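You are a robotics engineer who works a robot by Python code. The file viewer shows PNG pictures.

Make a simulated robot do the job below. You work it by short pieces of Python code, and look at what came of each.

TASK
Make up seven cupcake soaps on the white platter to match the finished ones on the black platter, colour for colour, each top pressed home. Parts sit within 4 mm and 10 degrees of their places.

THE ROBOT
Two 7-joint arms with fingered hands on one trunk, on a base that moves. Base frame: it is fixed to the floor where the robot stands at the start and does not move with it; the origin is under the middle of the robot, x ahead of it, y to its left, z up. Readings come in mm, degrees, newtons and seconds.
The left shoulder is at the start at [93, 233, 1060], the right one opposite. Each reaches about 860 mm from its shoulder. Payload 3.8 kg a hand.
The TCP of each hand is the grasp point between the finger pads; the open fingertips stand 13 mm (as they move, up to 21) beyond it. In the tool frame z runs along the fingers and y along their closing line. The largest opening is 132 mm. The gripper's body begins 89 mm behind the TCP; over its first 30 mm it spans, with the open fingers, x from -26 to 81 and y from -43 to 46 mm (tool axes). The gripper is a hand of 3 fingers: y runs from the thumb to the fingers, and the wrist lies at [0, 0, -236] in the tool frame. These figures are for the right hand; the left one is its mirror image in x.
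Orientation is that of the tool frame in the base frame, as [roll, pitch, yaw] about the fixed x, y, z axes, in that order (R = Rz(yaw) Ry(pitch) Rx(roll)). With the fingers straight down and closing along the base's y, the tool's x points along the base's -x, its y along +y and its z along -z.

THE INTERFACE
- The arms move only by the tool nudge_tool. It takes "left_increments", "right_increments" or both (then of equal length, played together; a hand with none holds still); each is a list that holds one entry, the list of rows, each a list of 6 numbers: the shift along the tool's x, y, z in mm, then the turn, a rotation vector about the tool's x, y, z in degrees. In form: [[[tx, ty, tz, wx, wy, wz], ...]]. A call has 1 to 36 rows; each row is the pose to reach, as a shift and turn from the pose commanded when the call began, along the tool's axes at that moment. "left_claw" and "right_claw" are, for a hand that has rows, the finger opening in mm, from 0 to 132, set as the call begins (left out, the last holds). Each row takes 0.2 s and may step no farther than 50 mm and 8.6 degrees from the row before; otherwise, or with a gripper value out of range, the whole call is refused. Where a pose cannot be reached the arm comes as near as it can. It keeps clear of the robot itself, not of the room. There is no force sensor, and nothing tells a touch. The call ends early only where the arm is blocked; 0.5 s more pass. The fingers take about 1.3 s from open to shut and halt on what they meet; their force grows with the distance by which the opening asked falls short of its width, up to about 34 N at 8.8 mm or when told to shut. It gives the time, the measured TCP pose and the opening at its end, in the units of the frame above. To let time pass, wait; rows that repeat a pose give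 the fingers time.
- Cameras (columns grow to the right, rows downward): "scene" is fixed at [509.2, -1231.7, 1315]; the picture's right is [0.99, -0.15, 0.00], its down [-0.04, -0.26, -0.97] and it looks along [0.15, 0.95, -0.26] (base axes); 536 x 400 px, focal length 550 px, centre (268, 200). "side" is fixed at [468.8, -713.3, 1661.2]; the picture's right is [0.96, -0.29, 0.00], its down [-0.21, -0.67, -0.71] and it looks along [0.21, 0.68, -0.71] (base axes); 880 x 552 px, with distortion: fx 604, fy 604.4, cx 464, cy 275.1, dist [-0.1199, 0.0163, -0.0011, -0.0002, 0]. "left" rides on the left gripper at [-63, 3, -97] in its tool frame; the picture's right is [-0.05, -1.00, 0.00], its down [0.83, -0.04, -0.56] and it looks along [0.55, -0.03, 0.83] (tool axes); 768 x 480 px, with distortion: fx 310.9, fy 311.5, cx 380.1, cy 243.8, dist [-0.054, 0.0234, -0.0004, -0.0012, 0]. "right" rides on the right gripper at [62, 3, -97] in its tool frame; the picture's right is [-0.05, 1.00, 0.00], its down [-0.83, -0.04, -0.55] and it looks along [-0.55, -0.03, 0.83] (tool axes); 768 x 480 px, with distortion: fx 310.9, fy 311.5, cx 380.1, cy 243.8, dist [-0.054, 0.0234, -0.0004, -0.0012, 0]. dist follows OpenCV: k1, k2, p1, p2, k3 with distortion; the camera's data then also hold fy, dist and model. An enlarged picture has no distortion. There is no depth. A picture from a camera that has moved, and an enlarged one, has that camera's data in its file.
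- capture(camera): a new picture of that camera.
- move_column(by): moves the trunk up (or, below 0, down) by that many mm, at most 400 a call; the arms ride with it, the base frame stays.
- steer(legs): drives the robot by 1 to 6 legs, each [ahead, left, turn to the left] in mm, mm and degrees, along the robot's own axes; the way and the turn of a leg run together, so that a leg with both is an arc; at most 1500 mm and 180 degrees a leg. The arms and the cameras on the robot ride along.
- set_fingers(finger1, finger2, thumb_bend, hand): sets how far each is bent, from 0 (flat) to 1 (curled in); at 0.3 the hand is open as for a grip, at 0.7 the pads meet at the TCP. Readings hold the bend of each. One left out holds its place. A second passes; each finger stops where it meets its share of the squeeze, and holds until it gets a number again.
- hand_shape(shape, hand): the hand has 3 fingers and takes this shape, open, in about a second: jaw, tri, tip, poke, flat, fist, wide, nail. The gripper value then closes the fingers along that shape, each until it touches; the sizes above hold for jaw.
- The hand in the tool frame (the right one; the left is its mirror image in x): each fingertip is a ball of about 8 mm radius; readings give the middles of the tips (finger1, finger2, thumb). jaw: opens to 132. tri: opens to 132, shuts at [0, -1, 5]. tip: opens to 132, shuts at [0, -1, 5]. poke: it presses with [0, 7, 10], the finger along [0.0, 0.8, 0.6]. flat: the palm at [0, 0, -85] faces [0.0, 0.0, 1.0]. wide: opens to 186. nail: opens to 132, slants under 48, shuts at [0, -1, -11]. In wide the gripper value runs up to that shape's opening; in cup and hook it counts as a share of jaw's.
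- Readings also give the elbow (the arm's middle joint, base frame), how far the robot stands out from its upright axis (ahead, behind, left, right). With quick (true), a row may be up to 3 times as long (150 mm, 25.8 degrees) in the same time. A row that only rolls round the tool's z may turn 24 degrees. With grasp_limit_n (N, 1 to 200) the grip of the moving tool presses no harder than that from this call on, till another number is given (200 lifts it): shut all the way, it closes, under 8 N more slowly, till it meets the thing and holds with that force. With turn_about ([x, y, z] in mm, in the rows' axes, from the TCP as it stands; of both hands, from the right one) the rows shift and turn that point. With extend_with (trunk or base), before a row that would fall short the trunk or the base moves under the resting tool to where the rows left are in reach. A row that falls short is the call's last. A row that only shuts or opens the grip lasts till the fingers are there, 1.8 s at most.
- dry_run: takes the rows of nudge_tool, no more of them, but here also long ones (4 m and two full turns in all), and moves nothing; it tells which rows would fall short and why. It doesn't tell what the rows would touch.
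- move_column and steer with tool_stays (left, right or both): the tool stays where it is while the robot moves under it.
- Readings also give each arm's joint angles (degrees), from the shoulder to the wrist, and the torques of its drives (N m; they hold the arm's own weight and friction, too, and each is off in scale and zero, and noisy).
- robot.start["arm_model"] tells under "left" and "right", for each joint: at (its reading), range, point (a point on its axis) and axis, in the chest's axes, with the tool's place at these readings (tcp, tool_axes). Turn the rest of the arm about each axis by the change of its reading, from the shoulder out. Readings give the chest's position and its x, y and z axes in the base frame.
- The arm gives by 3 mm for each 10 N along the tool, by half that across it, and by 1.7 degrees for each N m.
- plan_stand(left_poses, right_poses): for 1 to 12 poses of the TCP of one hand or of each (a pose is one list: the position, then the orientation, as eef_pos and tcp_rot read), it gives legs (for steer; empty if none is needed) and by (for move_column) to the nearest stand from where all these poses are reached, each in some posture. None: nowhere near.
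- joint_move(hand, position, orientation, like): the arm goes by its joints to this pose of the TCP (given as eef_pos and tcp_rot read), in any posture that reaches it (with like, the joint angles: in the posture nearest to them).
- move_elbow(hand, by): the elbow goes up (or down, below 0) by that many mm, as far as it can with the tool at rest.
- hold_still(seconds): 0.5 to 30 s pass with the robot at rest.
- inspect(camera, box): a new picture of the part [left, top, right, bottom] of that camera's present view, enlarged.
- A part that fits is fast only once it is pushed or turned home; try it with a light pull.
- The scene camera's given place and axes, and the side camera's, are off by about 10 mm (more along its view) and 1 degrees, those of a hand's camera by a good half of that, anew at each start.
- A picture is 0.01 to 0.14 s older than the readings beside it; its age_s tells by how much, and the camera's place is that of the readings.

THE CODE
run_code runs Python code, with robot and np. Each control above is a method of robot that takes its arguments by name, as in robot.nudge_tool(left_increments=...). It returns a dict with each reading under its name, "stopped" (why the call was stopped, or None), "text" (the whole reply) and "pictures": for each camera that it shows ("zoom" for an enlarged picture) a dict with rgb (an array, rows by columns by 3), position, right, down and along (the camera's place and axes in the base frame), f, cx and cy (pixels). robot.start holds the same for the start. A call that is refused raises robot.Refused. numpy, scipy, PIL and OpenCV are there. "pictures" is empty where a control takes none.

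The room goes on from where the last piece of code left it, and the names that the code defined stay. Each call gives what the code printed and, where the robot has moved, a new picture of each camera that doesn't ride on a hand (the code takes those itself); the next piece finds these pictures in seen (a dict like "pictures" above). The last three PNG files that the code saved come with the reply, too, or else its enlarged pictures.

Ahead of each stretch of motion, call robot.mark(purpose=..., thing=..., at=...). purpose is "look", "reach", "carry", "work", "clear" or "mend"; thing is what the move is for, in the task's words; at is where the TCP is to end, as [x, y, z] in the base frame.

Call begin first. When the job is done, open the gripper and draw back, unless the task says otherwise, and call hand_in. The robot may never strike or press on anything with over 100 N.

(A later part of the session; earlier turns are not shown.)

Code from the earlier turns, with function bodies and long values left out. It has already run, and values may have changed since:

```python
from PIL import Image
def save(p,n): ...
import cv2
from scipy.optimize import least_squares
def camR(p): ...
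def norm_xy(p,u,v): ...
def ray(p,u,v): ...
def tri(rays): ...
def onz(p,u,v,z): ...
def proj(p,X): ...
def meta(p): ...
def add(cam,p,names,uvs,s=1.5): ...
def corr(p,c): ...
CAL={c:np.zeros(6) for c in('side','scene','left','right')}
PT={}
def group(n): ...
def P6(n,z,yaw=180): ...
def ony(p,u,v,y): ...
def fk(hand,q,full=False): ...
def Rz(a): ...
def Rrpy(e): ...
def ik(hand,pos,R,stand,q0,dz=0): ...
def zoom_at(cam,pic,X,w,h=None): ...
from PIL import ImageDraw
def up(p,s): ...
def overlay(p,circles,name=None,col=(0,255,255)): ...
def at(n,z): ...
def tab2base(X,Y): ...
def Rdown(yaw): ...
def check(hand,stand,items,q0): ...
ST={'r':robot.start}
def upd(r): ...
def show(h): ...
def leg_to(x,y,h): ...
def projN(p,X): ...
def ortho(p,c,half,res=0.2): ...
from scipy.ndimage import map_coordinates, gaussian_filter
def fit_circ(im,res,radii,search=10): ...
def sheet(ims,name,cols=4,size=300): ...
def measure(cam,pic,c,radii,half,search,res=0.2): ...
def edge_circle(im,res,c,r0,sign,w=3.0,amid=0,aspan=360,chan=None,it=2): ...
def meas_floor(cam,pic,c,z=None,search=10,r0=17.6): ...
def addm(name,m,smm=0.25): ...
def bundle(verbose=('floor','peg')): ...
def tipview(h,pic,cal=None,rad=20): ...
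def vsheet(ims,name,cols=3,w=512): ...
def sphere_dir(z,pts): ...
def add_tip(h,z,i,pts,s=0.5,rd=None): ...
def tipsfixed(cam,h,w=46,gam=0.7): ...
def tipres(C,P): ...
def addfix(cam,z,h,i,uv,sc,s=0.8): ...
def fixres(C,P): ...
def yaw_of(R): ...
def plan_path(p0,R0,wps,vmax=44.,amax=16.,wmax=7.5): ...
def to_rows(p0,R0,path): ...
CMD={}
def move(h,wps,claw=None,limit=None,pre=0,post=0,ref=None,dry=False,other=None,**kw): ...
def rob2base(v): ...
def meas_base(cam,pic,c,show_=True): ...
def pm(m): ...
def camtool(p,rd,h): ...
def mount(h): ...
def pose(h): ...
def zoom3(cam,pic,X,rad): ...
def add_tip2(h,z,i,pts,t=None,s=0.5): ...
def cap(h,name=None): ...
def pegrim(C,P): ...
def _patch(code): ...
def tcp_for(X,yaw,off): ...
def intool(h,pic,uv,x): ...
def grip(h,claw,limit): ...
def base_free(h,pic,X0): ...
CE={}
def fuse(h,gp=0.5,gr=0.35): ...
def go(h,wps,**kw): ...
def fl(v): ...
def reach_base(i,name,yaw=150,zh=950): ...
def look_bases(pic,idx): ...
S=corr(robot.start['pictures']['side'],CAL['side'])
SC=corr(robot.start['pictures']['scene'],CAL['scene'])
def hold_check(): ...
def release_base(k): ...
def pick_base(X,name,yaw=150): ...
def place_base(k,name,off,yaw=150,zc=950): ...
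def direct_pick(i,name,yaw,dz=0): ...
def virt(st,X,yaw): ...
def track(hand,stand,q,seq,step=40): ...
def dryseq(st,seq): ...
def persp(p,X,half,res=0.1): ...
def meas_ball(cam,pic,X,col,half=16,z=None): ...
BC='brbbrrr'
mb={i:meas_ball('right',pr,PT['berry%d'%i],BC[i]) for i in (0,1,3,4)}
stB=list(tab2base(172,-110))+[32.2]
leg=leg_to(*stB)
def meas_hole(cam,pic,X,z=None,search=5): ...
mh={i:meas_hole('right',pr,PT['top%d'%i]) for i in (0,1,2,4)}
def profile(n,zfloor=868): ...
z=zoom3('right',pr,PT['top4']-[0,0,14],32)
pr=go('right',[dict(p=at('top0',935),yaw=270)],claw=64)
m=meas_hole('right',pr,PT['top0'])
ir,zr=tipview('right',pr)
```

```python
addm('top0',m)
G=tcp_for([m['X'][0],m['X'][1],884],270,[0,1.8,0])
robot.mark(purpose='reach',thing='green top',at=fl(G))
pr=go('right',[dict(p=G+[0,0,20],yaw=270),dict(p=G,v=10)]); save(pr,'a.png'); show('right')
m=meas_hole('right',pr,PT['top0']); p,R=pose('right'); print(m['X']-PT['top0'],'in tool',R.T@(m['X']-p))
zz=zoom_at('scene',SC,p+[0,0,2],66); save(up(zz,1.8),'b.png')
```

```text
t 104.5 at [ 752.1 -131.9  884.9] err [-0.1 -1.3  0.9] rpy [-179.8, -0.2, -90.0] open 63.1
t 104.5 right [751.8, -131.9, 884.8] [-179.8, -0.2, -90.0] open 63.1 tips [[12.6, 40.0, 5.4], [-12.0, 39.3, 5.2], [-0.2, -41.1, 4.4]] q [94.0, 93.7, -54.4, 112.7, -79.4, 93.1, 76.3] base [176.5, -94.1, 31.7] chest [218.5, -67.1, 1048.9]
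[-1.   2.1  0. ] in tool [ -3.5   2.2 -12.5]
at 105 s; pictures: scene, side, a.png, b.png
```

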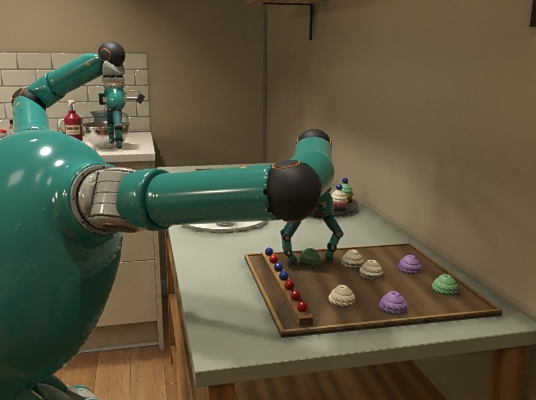

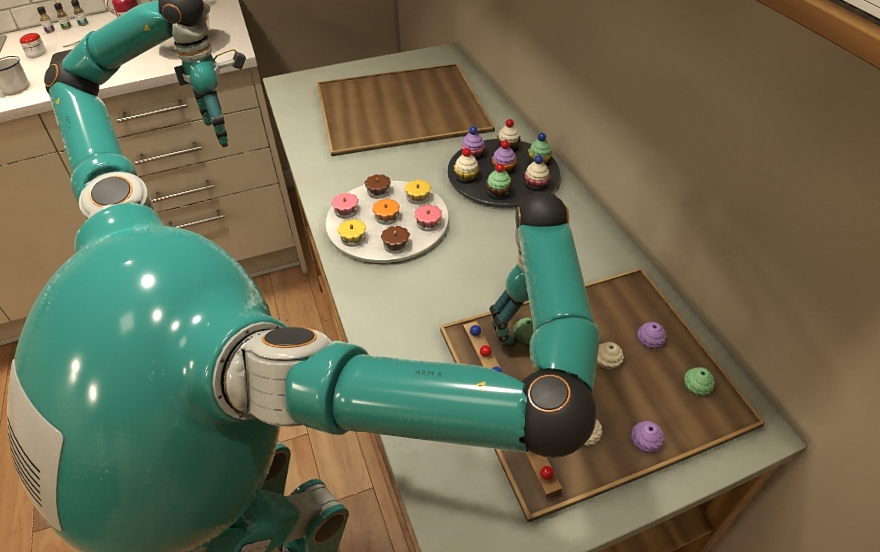

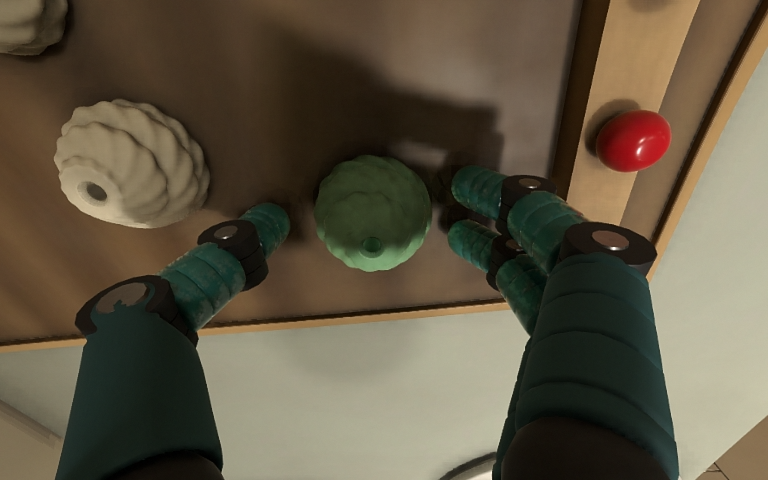

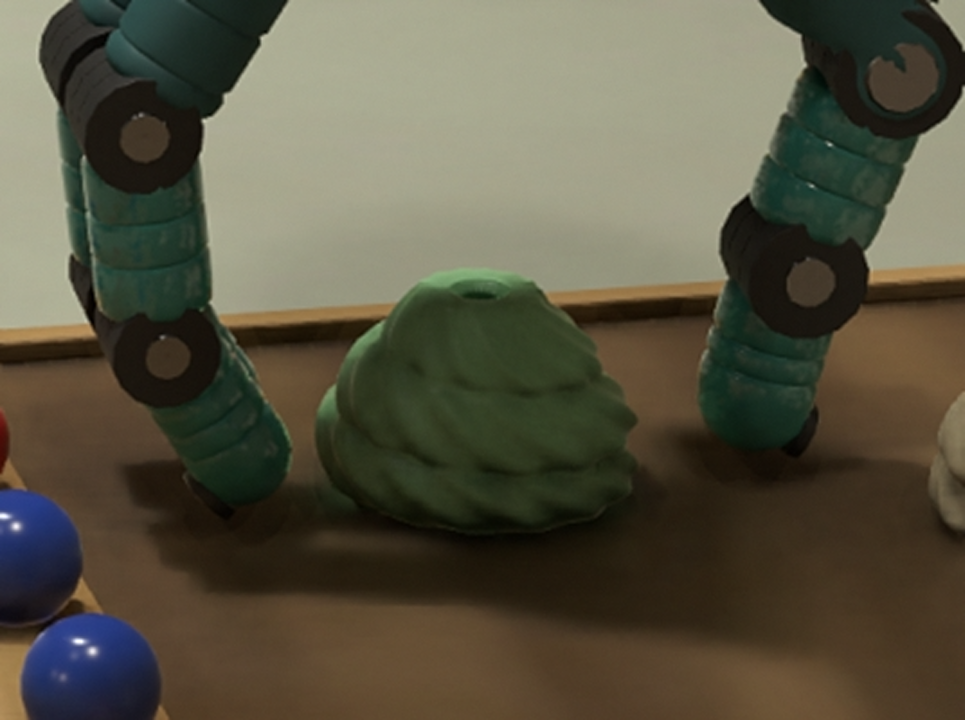

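```python
def enh(im,lo=1,hi=99.5):
    a=np.asarray(im).astype(float); l,h=np.percentile(a.mean(-1),[lo,hi]); return Image.fromarray(np.clip((a-l)/(h-l)*230+10,0,255).astype(np.uint8))
g=lambda im: Image.fromarray(np.asarray(im).mean(-1).astype(np.uint8)).convert('RGB')
sheet([enh(m['I']),enh(g(ortho(corr(m['z'],CAL['right']),PT['top0'],13,0.05)))],'a.png',2,520)
q=corr(zz,CAL['scene']); tips=[p+R@np.array(t) for t in ST['r']['right_fingertips']]
for nm,uv,y in [('finger nail',(228/1.8,519/1.8),tips[0][1]),('thumb nail',(795/1.8,457/1.8),tips[2][1]),('thumb ball',(760/1.8,449/1.8),tips[2][1]),('finger ball',(245/1.8,503/1.8),tips[0][1]),('top bottom front',(500/1.8,533/1.8),PT['top0'][1]-22.5),('hole',(478/1.8,291/1.8),PT['top0'][1])]: print(nm,ony(q,*uv,y))
print(tips)
enh(up(zoom_at('scene',SC,p+[0,0,-8],50),2)['rgb']).save('b.png')
```

```text
finger nail [ 711.3 -144.5  868.9]
thumb nail [ 799.6 -131.7  869.3]
thumb ball [ 794.2 -131.7  870.9]
finger ball [ 713.8 -144.5  871.3]
top bottom front [ 750.1 -153.   868.2]
hole [ 750.9 -130.5  897.4]
[array([ 712.1, -144.5,  879.4]), array([ 712.8, -119.9,  879.6]), array([ 793.2, -131.7,  880.6])]
at 105 s; pictures: a.png, b.png
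```

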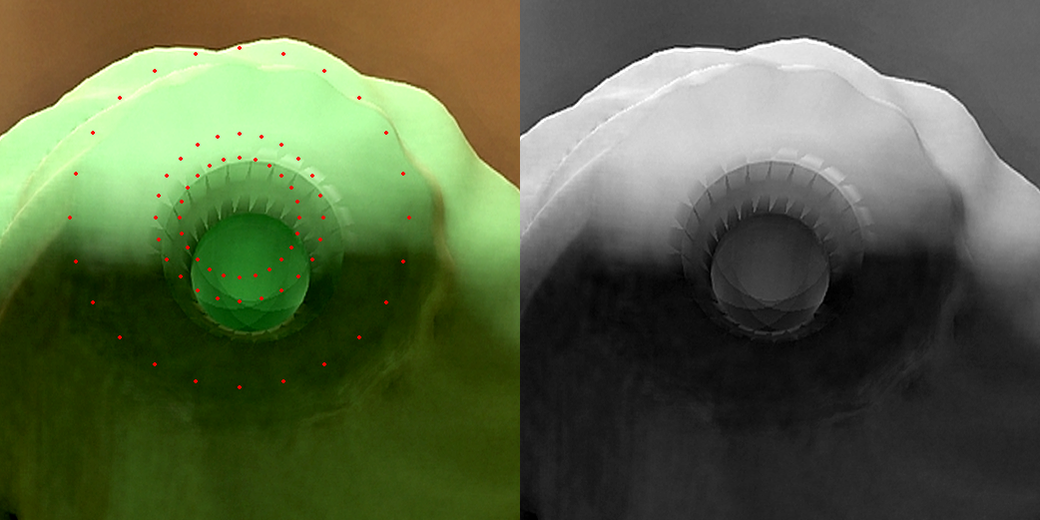

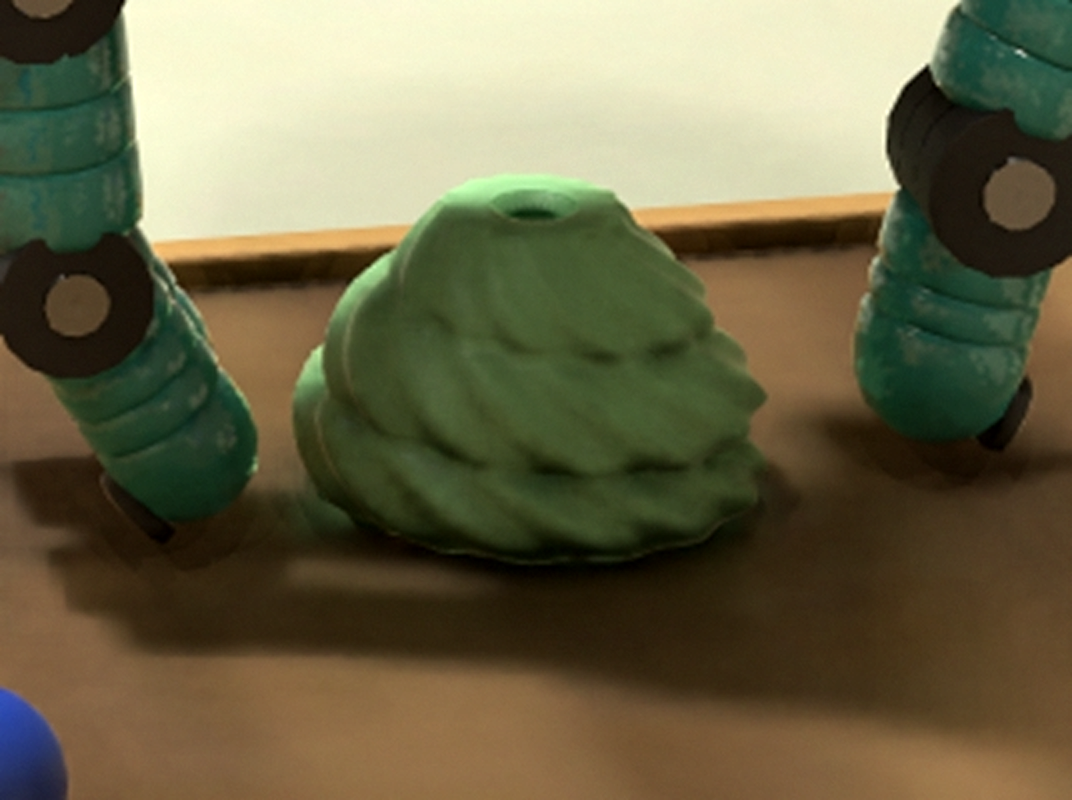

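```python
def meas_hole(cam,pic,X,z=None,search=4):
    z=z or zoom3(cam,pic,X,18); q=corr(z,CAL[cam]); res=0.05; half=13; im=ortho(q,X,half,res); n=im.shape[0]; c0=(n-1)/2
    f=np.log(gaussian_filter(im.astype(float),(2,2,0))+8)
    J=np.zeros((n,n),complex)
    for ch in (f.mean(-1),f[...,0]-f[...,1],f[...,2]-f[...,1]):
        gy,gx=np.gradient(ch); J+=(gx+1j*gy)**2
    mg=np.abs(J); J=J/(mg+np.percentile(mg,75))
    dv=np.array(X)-q['position']; sh=dv[:2]/abs(dv[2])*1.5
    k=int(6.5/res); yy,xx=np.mgrid[-k:k+1,-k:k+1]; T=np.zeros(xx.shape,complex)
    for r0,c,w,sg in ((2.95,(0,0),1.0,2.5),(4.45,sh,0.35,4)):
        Z=(xx-c[0]/res)+1j*(yy+c[1]/res); rr=np.abs(Z)+1e-6; T+=w*np.exp(-((rr-r0/res)/sg)**2)/sg*(Z/rr)**2
    cc=cv2.filter2D(J.real.copy(),-1,T.real.copy())+cv2.filter2D(J.imag.copy(),-1,T.imag.copy()); yy,xx=np.mgrid[:n,:n]; cc[np.hypot(xx-c0,yy-c0)>search/res]=-1e9
    y,x=np.unravel_index(cc.argmax(),cc.shape); d=np.array([(x-c0)*res,-(y-c0)*res])
    Xn=np.array(X,float)+[d[0],d[1],0]; I=enh(im); D=ImageDraw.Draw(I)
    for r,c in ((2.95,(0,0)),(4.45,sh)):
        for a in np.linspace(0,2*np.pi,16,endpoint=False):
            u,v=x+(c[0]+r*np.cos(a))/res,y-(c[1]+r*np.sin(a))/res; D.ellipse([u-2,v-2,u+2,v+2],fill=(255,0,0))
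    return dict(X=Xn,z=z,uv=proj(q,Xn),I=I,pxmm=q['f']/(camR(q)[2]@(Xn-q['position'])),cam=cam,o=q['position'],n=cc.max())
m=meas_hole('right',pr,PT['top0']); print(m['X']-PT['top0'],'in tool',R.T@(m['X']-p),m['n']); addm('top0',m); i0=m['I']
r=grip('right',0,5); show('right')
pr=cap('right','a.png'); p,R=pose('right'); m=meas_hole('right',pr,PT['top0']); print(m['X']-PT['top0'],'in tool',R.T@(m['X']-p),m['n'])
sheet([i0,m['I']],'c.png',2,400)
enh(up(zoom_at('scene',SC,p+[0,0,-2],50),2)['rgb']).save('b.png')
```

```text
[-0.5 -0.6  0. ] in tool [ -0.8   1.7 -12.5] 754.1772156056761
t 106.1 right [751.9, -131.8, 884.8] [-179.8, -0.2, -90.0] open 41.1 tips [[11.6, 27.8, 4.9], [-12.0, 28.2, 5.3], [-0.1, -29.4, 4.1]] q [94.0, 93.6, -54.4, 112.7, -79.4, 93.1, 76.3] base [176.5, -94.1, 31.7] chest [218.4, -67.1, 1048.9]
[ 0.9 -0.6  0. ] in tool [ -0.7   0.5 -12.5] 742.9052883433851
at 106 s; pictures: scene, side, a.png, c.png, b.png
```

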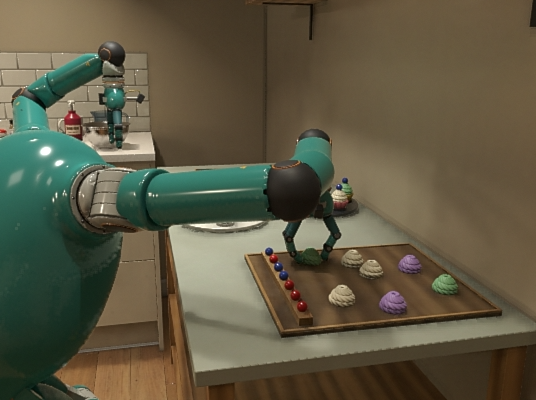

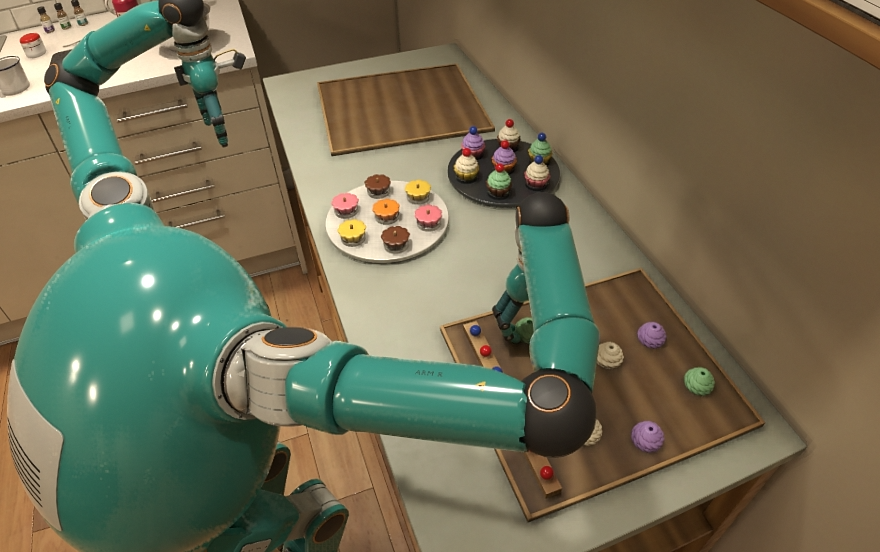

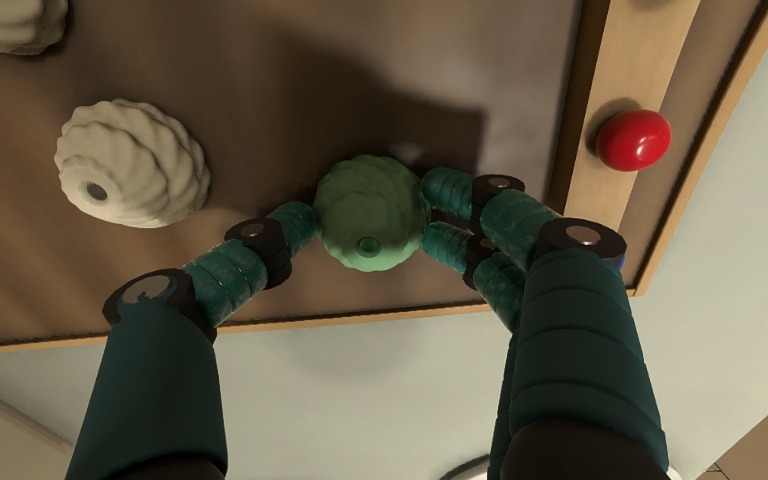

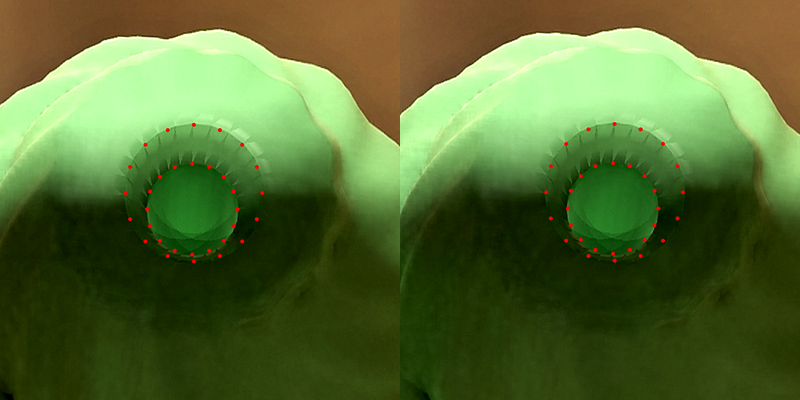

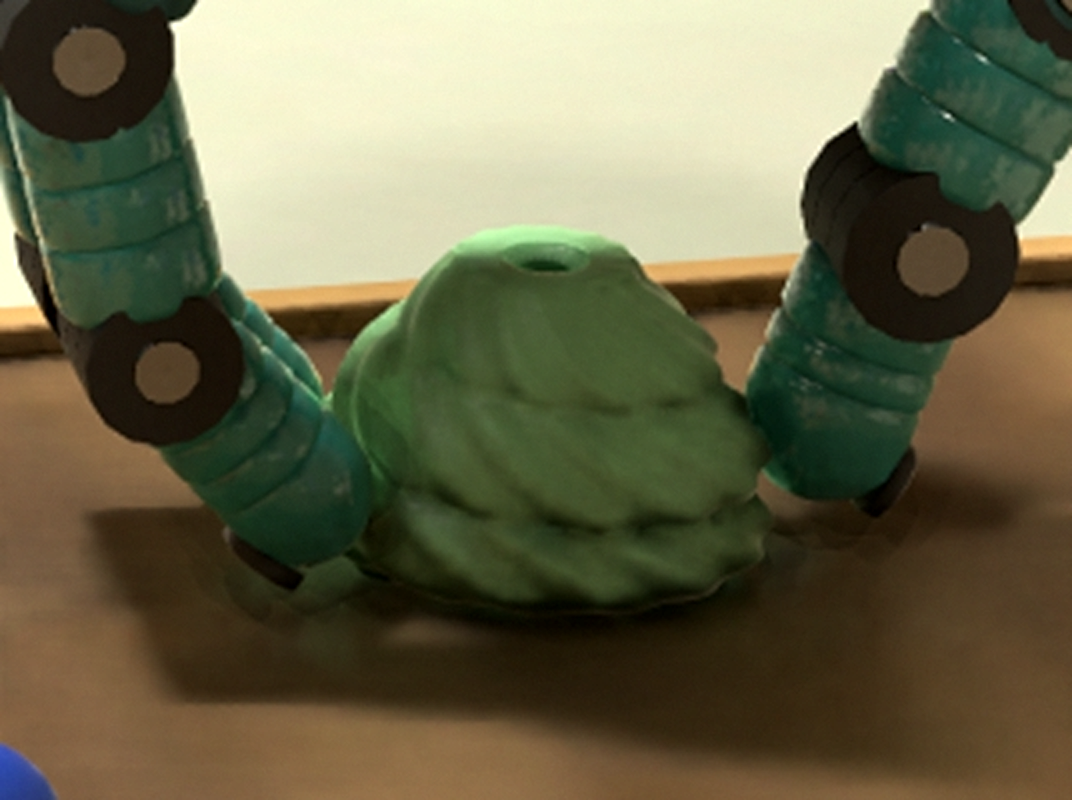

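```python
robot.mark(purpose='carry',thing='green top',at=fl(at('seat2',915)))
p0=CE['right'][0]
pr=go('right',[dict(p=p0+[0,0,14],yaw=270,v=7)]); save(pr,'a.png'); show('right')
p,R=pose('right'); m=meas_hole('right',pr,p+R@[-0.7,0.5,-12.5],search=8); print('in tool',R.T@(m['X']-p),m['n'])
enh(up(zoom_at('scene',SC,p+[0,0,-8],50),2)['rgb']).save('b.png')
```

```text
t 108.0 at [ 753.3 -131.   898.4] err [ 1.2  0.3 -0.1] rpy [-179.9, -0.2, -90.0] open 40.0
t 108.0 right [753.3, -131.4, 898.3] [-179.9, -0.2, -90.0] open 40.0 tips [[11.6, 27.8, 4.9], [-12.0, 28.2, 5.3], [-0.1, -29.4, 4.1]] q [95.3, 93.5, -53.5, 111.9, -78.4, 95.1, 76.1] base [176.5, -94.1, 31.7] chest [218.5, -67.1, 1048.9]
in tool [ -0.6   0.2 -12.5] 755.1058051421566
at 108 s; pictures: scene, side, a.png, b.png
```

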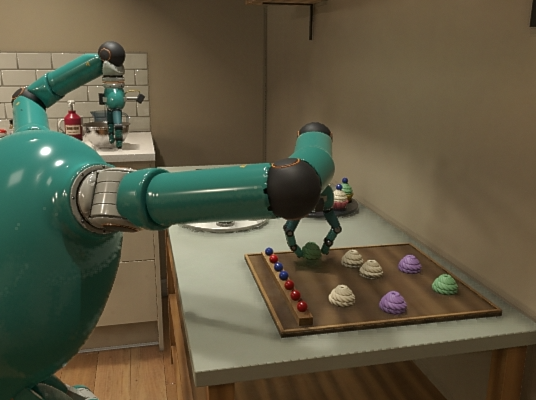

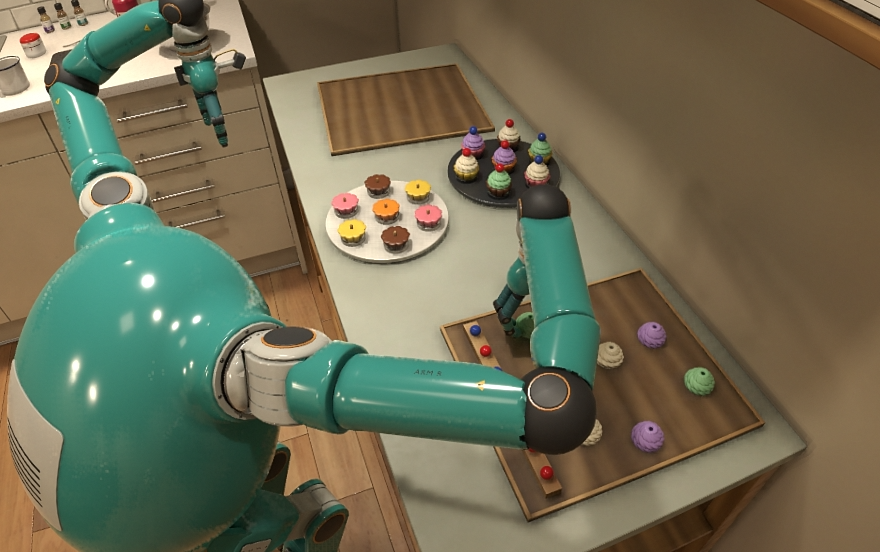

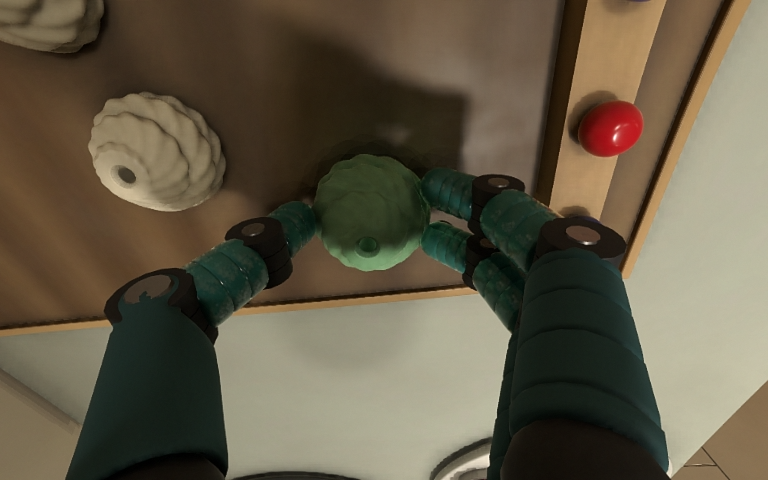

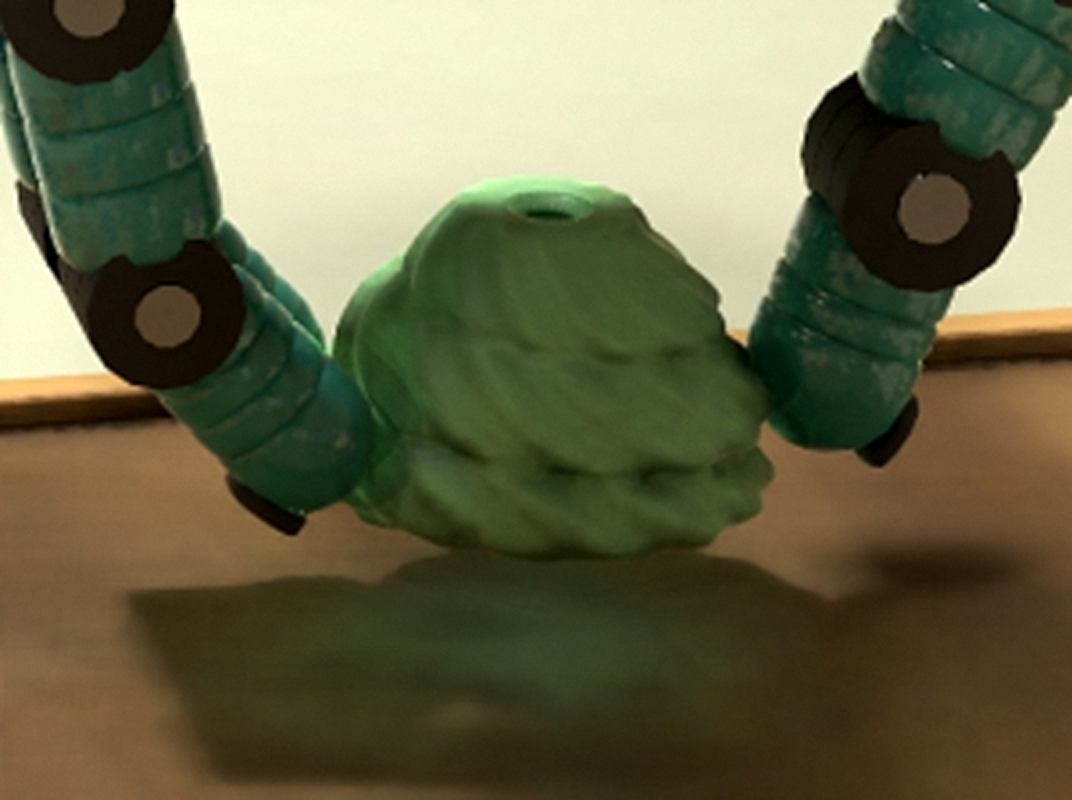

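```python
def meas_rim(cam,pic,c,amid,aspan,R0=28.05):
    z=zoom3(cam,pic,c,38); q=corr(z,CAL[cam]); res=0.15; im=ortho(q,c,38,res); n=im.shape[0]; c0=(n-1)/2
    lf=np.log(gaussian_filter(im.astype(float),(1.2,1.2,0))+6); ch=np.stack([lf[...,0]-lf[...,1],lf[...,1]-lf[...,2],0.5*lf.mean(-1)],-1)
    cen=np.zeros(2); N=200; a=np.radians(amid+np.linspace(-aspan/2,aspan/2,N))
    for w in (5,3):
        R_=np.arange(26.5-w,26.5+w,0.04); xs=cen[0]+np.outer(np.cos(a),R_); ys=cen[1]+np.outer(np.sin(a),R_)
        v=np.stack([map_coordinates(ch[...,k],[c0-ys/res,c0+xs/res],order=3) for k in range(3)],-1)
        j=np.linalg.norm(np.gradient(v,axis=1),axis=-1).argmax(1); P=np.stack([xs[np.arange(N),j],ys[np.arange(N),j]],1)
        def model(x):
            D=P-x[:2]; th=np.arctan2(D[:,1],D[:,0]); return np.hypot(*D.T)-(R0-3.0+3.0*np.abs(np.cos(5*(th-x[2])))**0.8)
        best=min((least_squares(model,[cen[0],cen[1],ph],loss='cauchy',f_scale=0.25) for ph in np.radians([0,6,12,18,24,30])),key=lambda s:s.cost); cen=best.x[:2]
    e=model(best.x); X=np.array(c,float)+[cen[0],cen[1],0]; I=enh(im); D=ImageDraw.Draw(I)
    for p_,ee in zip(P,e): x,y=c0+p_[0]/res,c0-p_[1]/res; D.ellipse([x-1,y-1,x+1,y+1],fill=(0,255,255) if abs(ee)<.4 else (255,0,0))
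    return dict(X=X,n=int((abs(e)<.4).sum()),z=z,uv=proj(q,X),I=I,pxmm=q['f']/(camR(q)[2]@(X-q['position'])),cam=cam)
ZS=PT['seat6'][2]
def carry_top(k,name,off,zc=962,yaw=270):
    p=CE['right'][0]; H=tcp_for(at('seat%d'%k,ZS+22),yaw,[off[0],off[1],off[2]+29.4])
    robot.mark(purpose='carry',thing=name,at=fl(H-[0,0,22]))
    wps=[dict(p=[p[0],p[1],min(zc,945) if p[0]>930 else zc],yaw=yaw_of(CE['right'][1]),v=22,r=35)]
    if p[0]>800: wps.append(dict(p=[720,20,zc],yaw=yaw,r=120))
    wps+=[dict(p=[H[0],H[1],zc+3],yaw=yaw,r=22),dict(p=H,v=14)]
    return go('right',wps)
def align_top(pic,k,off):
    p,R=pose('right'); mh=meas_hole('right',pic,p+R@np.array(off),search=4); camdir=np.degrees(np.arctan2(R[1,0],R[0,0]))
    mr=meas_rim('right',pic,at('seat%d'%k,ZS),camdir,130)
    o=R.T@(mh['X']-p); bottom=mh['X']+R@[0,0,29.4]
    print('  hole in tool',o,'q %.0f'%mh['n'],'| rim - map',mr['X']-at('seat%d'%k,ZS),'n',mr['n'],'| rim - top bottom',mr['X']-bottom)
    return mh,mr,mr['X']-bottom,o
off=R.T@(m['X']-p)
pr=carry_top(2,'green top',off); save(pr,'a.png')
mh,mr,d,off=align_top(pr,2,off); sheet([mh['I'],mr['I']],'b.png',2,500)
enh(up(zoom_at('scene',SC,pose('right')[0]+[0,0,-20],60),1.8)['rgb']).save('c.png')
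```

```text
t 111.8 at [658.3 274.1 935.8] err [-2.3 -0.5 -1.1] rpy [-180.0, 0.1, -89.9] open 39.9
  hole in tool [ -0.6   0.1 -12.5] q 742 | rim - map [-0.7 -1.1  0. ] n 193 | rim - top bottom [  1.5  -0.6 -20.9]
at 112 s; pictures: scene, side, a.png, b.png, c.png
```

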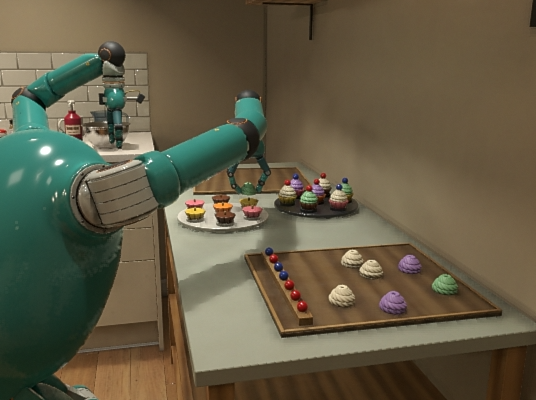

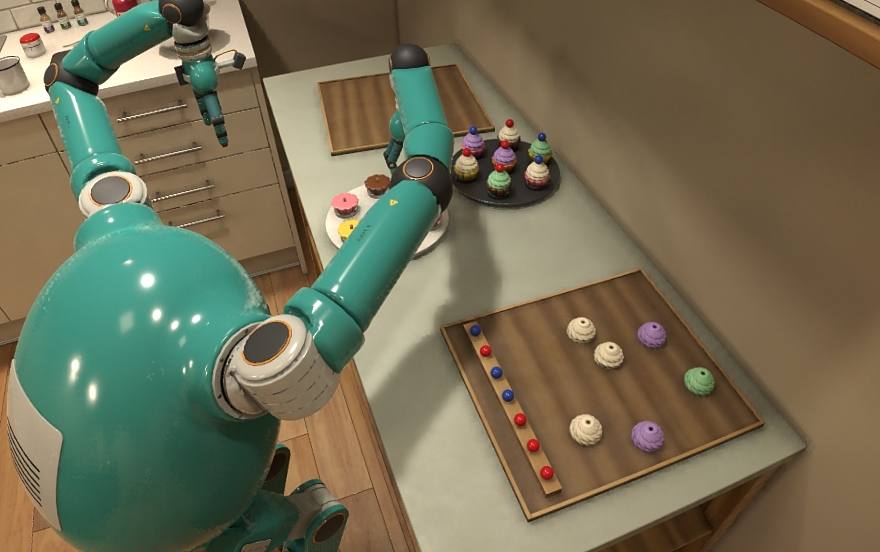

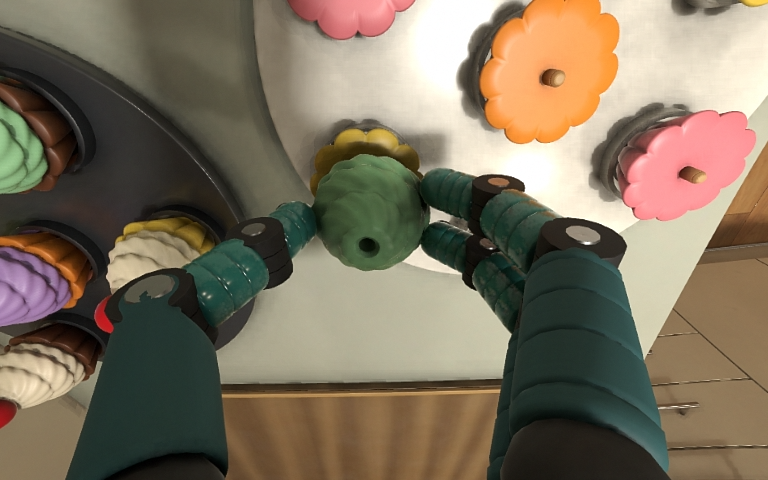

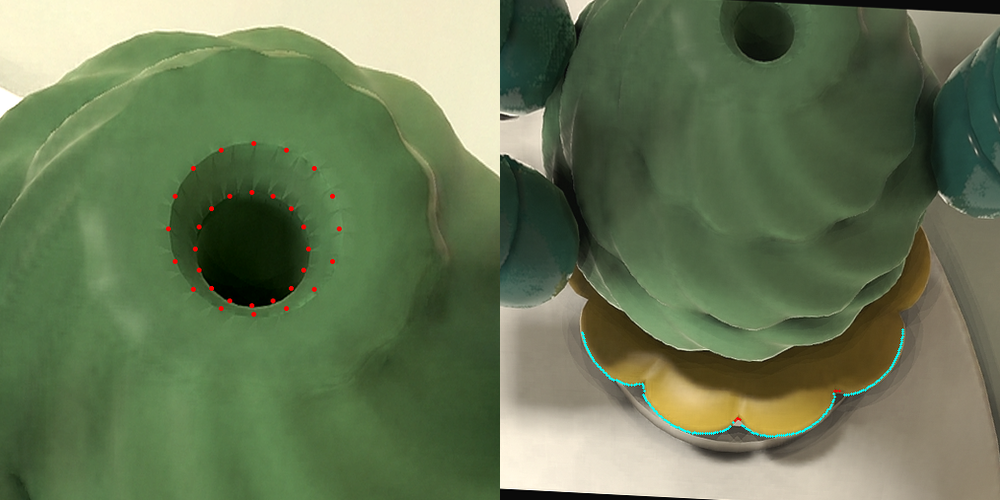

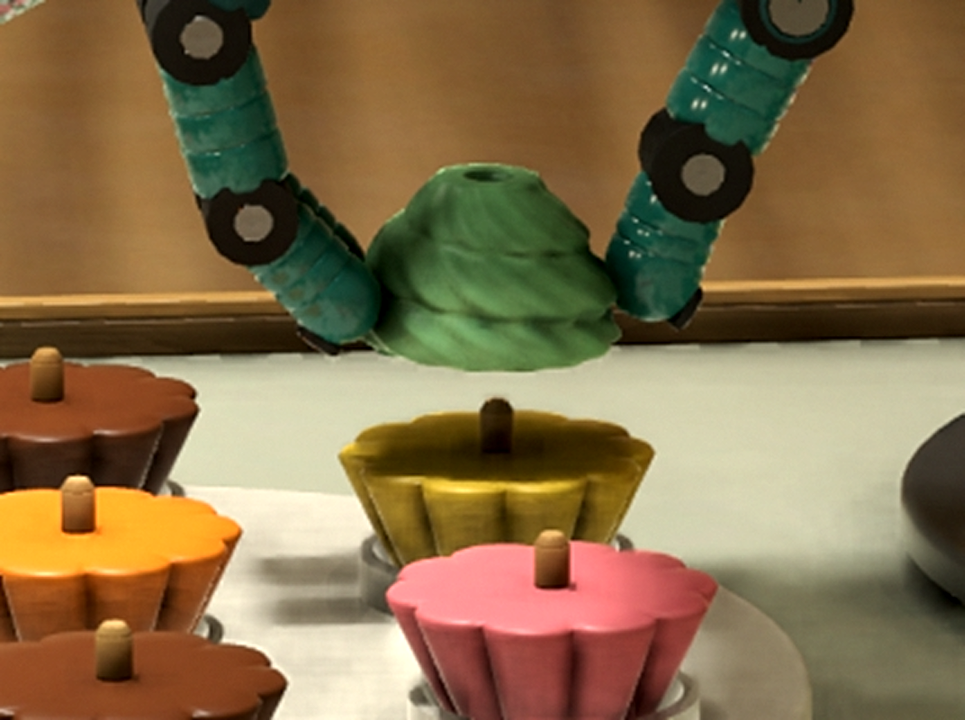

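```python
def gapview(k,w=44,s=1.8,dz=12):
    z=zoom_at('scene',SC,at('seat%d'%k,ZS+dz),w); return enh(up(z,s)['rgb']),z
def lower_top(k,name,d,extra=0.0,limit=None):
    p0,R0=CE['right']; T=p0+d
    robot.mark(purpose='carry',thing=name,at=fl(T))
    return go('right',[dict(p=[T[0],T[1],p0[2]-6],R=R0,v=6,r=3),dict(p=T-[0,0,extra],R=R0,v=3.5)],limit=limit)
addm('seat2',mr,0.4)
pr=lower_top(2,'green top',d,0.5); save(pr,'a.png'); show('right'); print(ST['r']['right_joint torques'])
p,R=pose('right'); mh=meas_hole('right',pr,p+R@off,search=6); print('hole in tool',R.T@(mh['X']-p),mh['n'])
I,z=gapview(2); I.save('b.png')
print('hole height',ony(corr(z,CAL['scene']),268,100,PT['seat2'][1]))
```

```text
t 113.2 at [660.3 273.3 916.3] err [-0.6 -0.4  1.3] rpy [-179.9, 0.2, -90.0] open 40.0
t 113.2 right [660.1, 273.2, 915.8] [-179.9, 0.2, -90.0] open 40.0 tips [[11.6, 27.8, 4.9], [-12.0, 28.2, 5.3], [-0.1, -29.4, 4.1]] q [127.5, 21.4, -71.8, 47.8, -86.4, 98.1, 86.6] base [176.5, -94.1, 31.7] chest [216.8, -66.5, 1050.4]
[17.72, 4.97, 4.68, -0.36, 0.21, -0.04, 0.02]
hole in tool [ -0.9   0.3 -12.5] 784.3771064161126
hole height [660.2 275.2 934.3]
at 113 s; pictures: scene, side, a.png, b.png
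```

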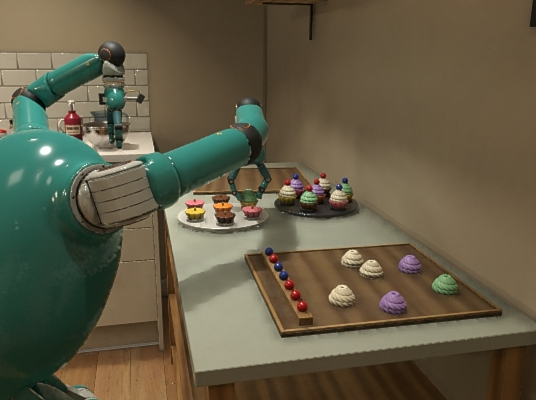

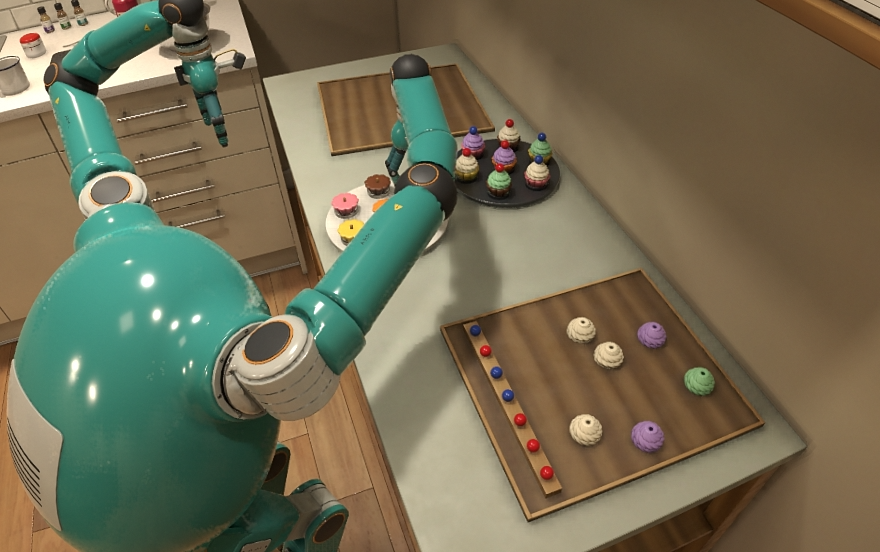

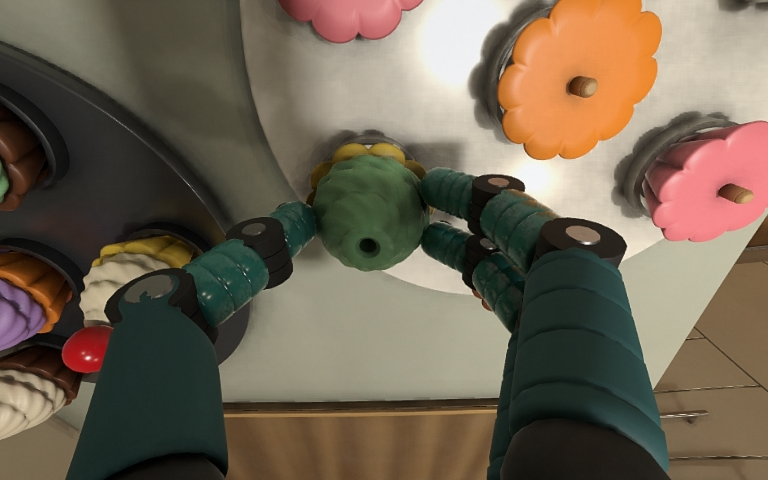

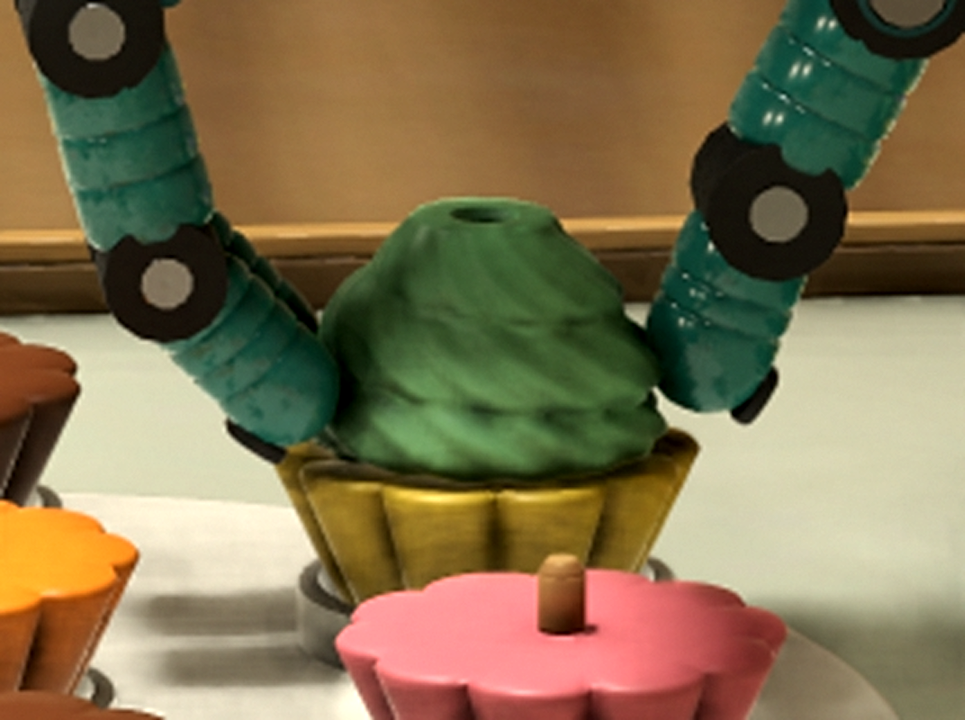

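```python
def hole_scene(X,search=5,cam='scene'):
    z=zoom_at(cam,SC if cam=='scene' else S,X,30); q=corr(z,CAL[cam]); res=0.05; im,e1,e2,L=persp(q,X,12,res); n=im.shape[0]; c0=(n-1)/2
    g=np.log(gaussian_filter(im.astype(float).mean(-1),2)+8); el=abs((np.array(X)-q['position'])[2])/L
    yy,xx=np.mgrid[-120:121,-120:121]; e=np.hypot(xx*res/3.0,yy*res/(3.0*el)); T=-1.0*(e<1); T/=-T.sum(); T2=1.0*((e>1.3)&(e<1.9)); T+=T2/T2.sum()
    cc=cv2.filter2D(g,-1,T); yy,xx=np.mgrid[:n,:n]; cc[np.hypot(xx-c0,yy-c0)>search/res]=-9; y,x=np.unravel_index(cc.argmax(),cc.shape)
    P=np.array(X)+(x-c0)*res*e1-(y-c0)*res*e2; uv=proj(q,P); I=enh(im); ImageDraw.Draw(I).ellipse([x-60,y-60*el,x+60,y+60*el],outline=(255,0,0))
    return ony(q,*uv,X[1]),I
print('on tray',[np.round(hole_scene(PT['top%d'%i])[0]-PT['top%d'%i],2).tolist() for i in (1,2,3,4,6)])
h0,I0=hole_scene(at('seat2',928)); print('before',np.round(h0,2))
p0,R0=CMD['right']; robot.mark(purpose='work',thing='green top, pressed home',at=fl(p0-[0,0,2]))
cmd=(p0-[0,0,4],R0)
r=move('right',[dict(p=cmd[0],R=R0,v=2)],ref=(p0,R0),post=1,limit=12); show('right'); print(ST['r']['right_joint torques'])
pr=cap('right','a.png'); p,R=pose('right'); print(p,cmd[0]); mh=meas_hole('right',pr,p+R@off,search=6); print('hole in tool',R.T@(mh['X']-p),mh['n'])
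h1,I1=hole_scene(at('seat2',928)); print('after',np.round(h1,2)); sheet([I0,I1],'c.png',2,400)
I,z=gapview(2); I.save('b.png')
```

```text
on tray [[0.19, -0.0, -0.54], [0.36, 0.0, -0.56], [0.03, 0.0, -0.44], [0.34, 0.0, -0.71], [-0.29, 0.0, -0.31]]
before [659.2 275.2 929.7]
t 114.0 right [661.7, 273.3, 915.6] [-179.8, 0.3, -90.0] open 41.1 tips [[11.6, 27.8, 4.9], [-12.0, 28.2, 5.3], [-0.6, -28.2, 3.0]] q [127.3, 21.7, -71.8, 48.4, -86.5, 97.8, 86.9] base [176.5, -94.1, 31.7] chest [216.6, -66.5, 1050.4]
[15.08, 3.43, 3.83, -0.4, 0.57, 0.56, -0.03]
[661.4 273.5 915.3] [660.9 273.7 910.9]
hole in tool [ -1.9   1.1 -12.5] 739.851277902352
after [659.2 275.2 929. ]
at 114 s; pictures: scene, side, a.png, c.png, b.png
```

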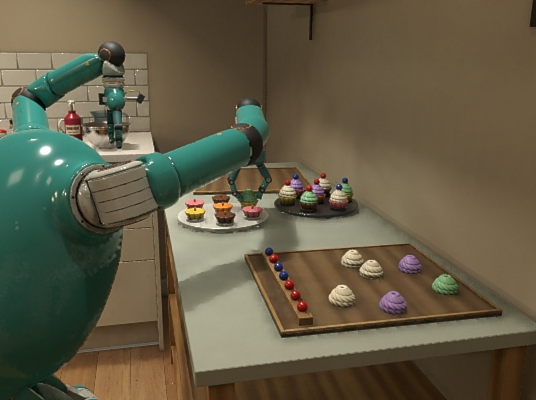

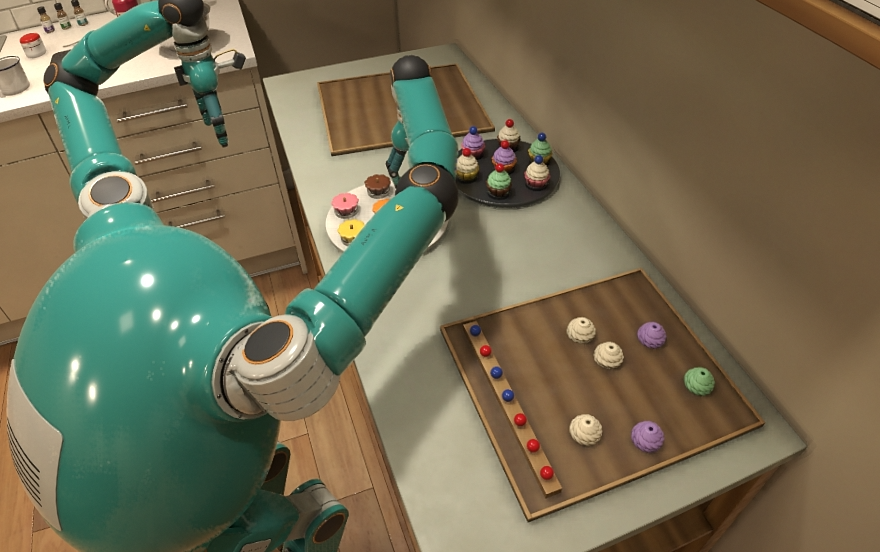

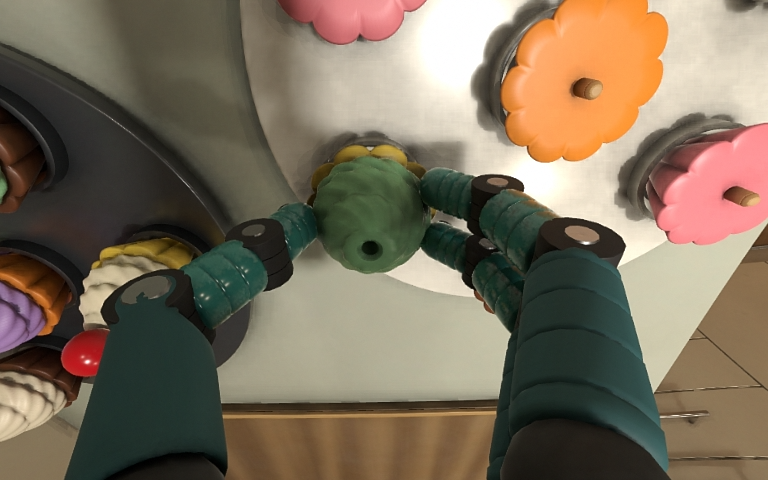

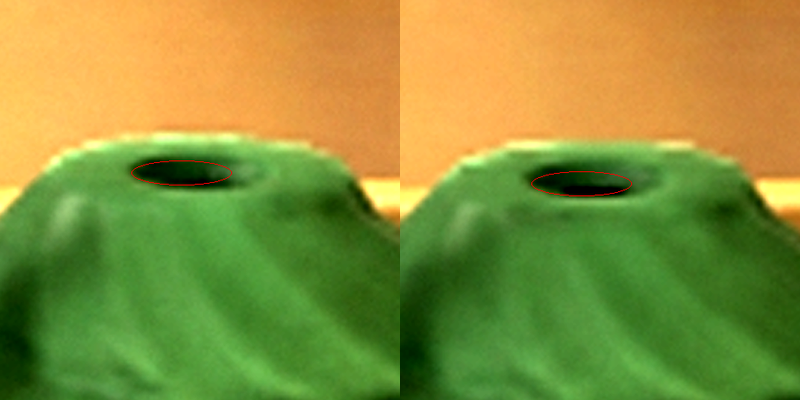

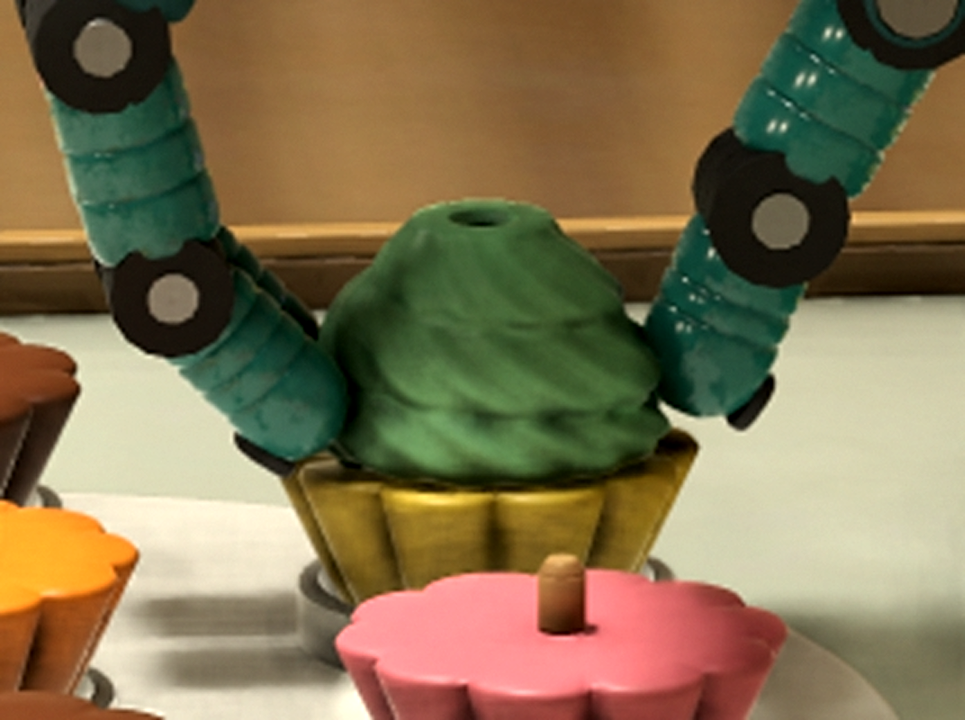

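```python
def rect(X,half=40,res=0.12,cam='scene',w=50):
    z=zoom_at(cam,SC if cam=='scene' else S,X,w,w*0.9); q=corr(z,CAL[cam]); d=np.array(X)-q['position']; d[2]=0; d/=np.linalg.norm(d); e1=np.array([d[1],-d[0],0])
    g=np.arange(-half,half+1e-6,res); A_,B_=np.meshgrid(g,-g); uv=projN(q,np.array(X)+A_[...,None]*e1+B_[...,None]*np.array([0,0,1.])).astype(np.float32)
    return cv2.remap(np.asarray(q['rgb']).astype(np.uint8),uv[...,0].copy(),uv[...,1].copy(),cv2.INTER_CUBIC)
def ruled(X,half=36,res=0.12,levels=(898,929,937)):
    I=enh(rect(X,half,res)); D=ImageDraw.Draw(I); n=I.size[0]
    for zz_ in levels:
        y=(X[2]+half-zz_)/res
        for x in range(0,n,12): D.line([x,y,x+2,y],fill=(0,255,255))
    return I
SC=corr(robot.start['pictures']['scene'],CAL['scene'])
sheet([ruled(at('seat2',914)),ruled(at('mb0',914)),ruled(at('mb5',914)),ruled(at('top1',884),levels=(868,899))],'a.png',2,600)
print(PT['mb0'],PT['mb5'])
```

```text
[778.3 315.7 937. ] [827.3 242.5 937. ]
at 114 s; pictures: a.png
```

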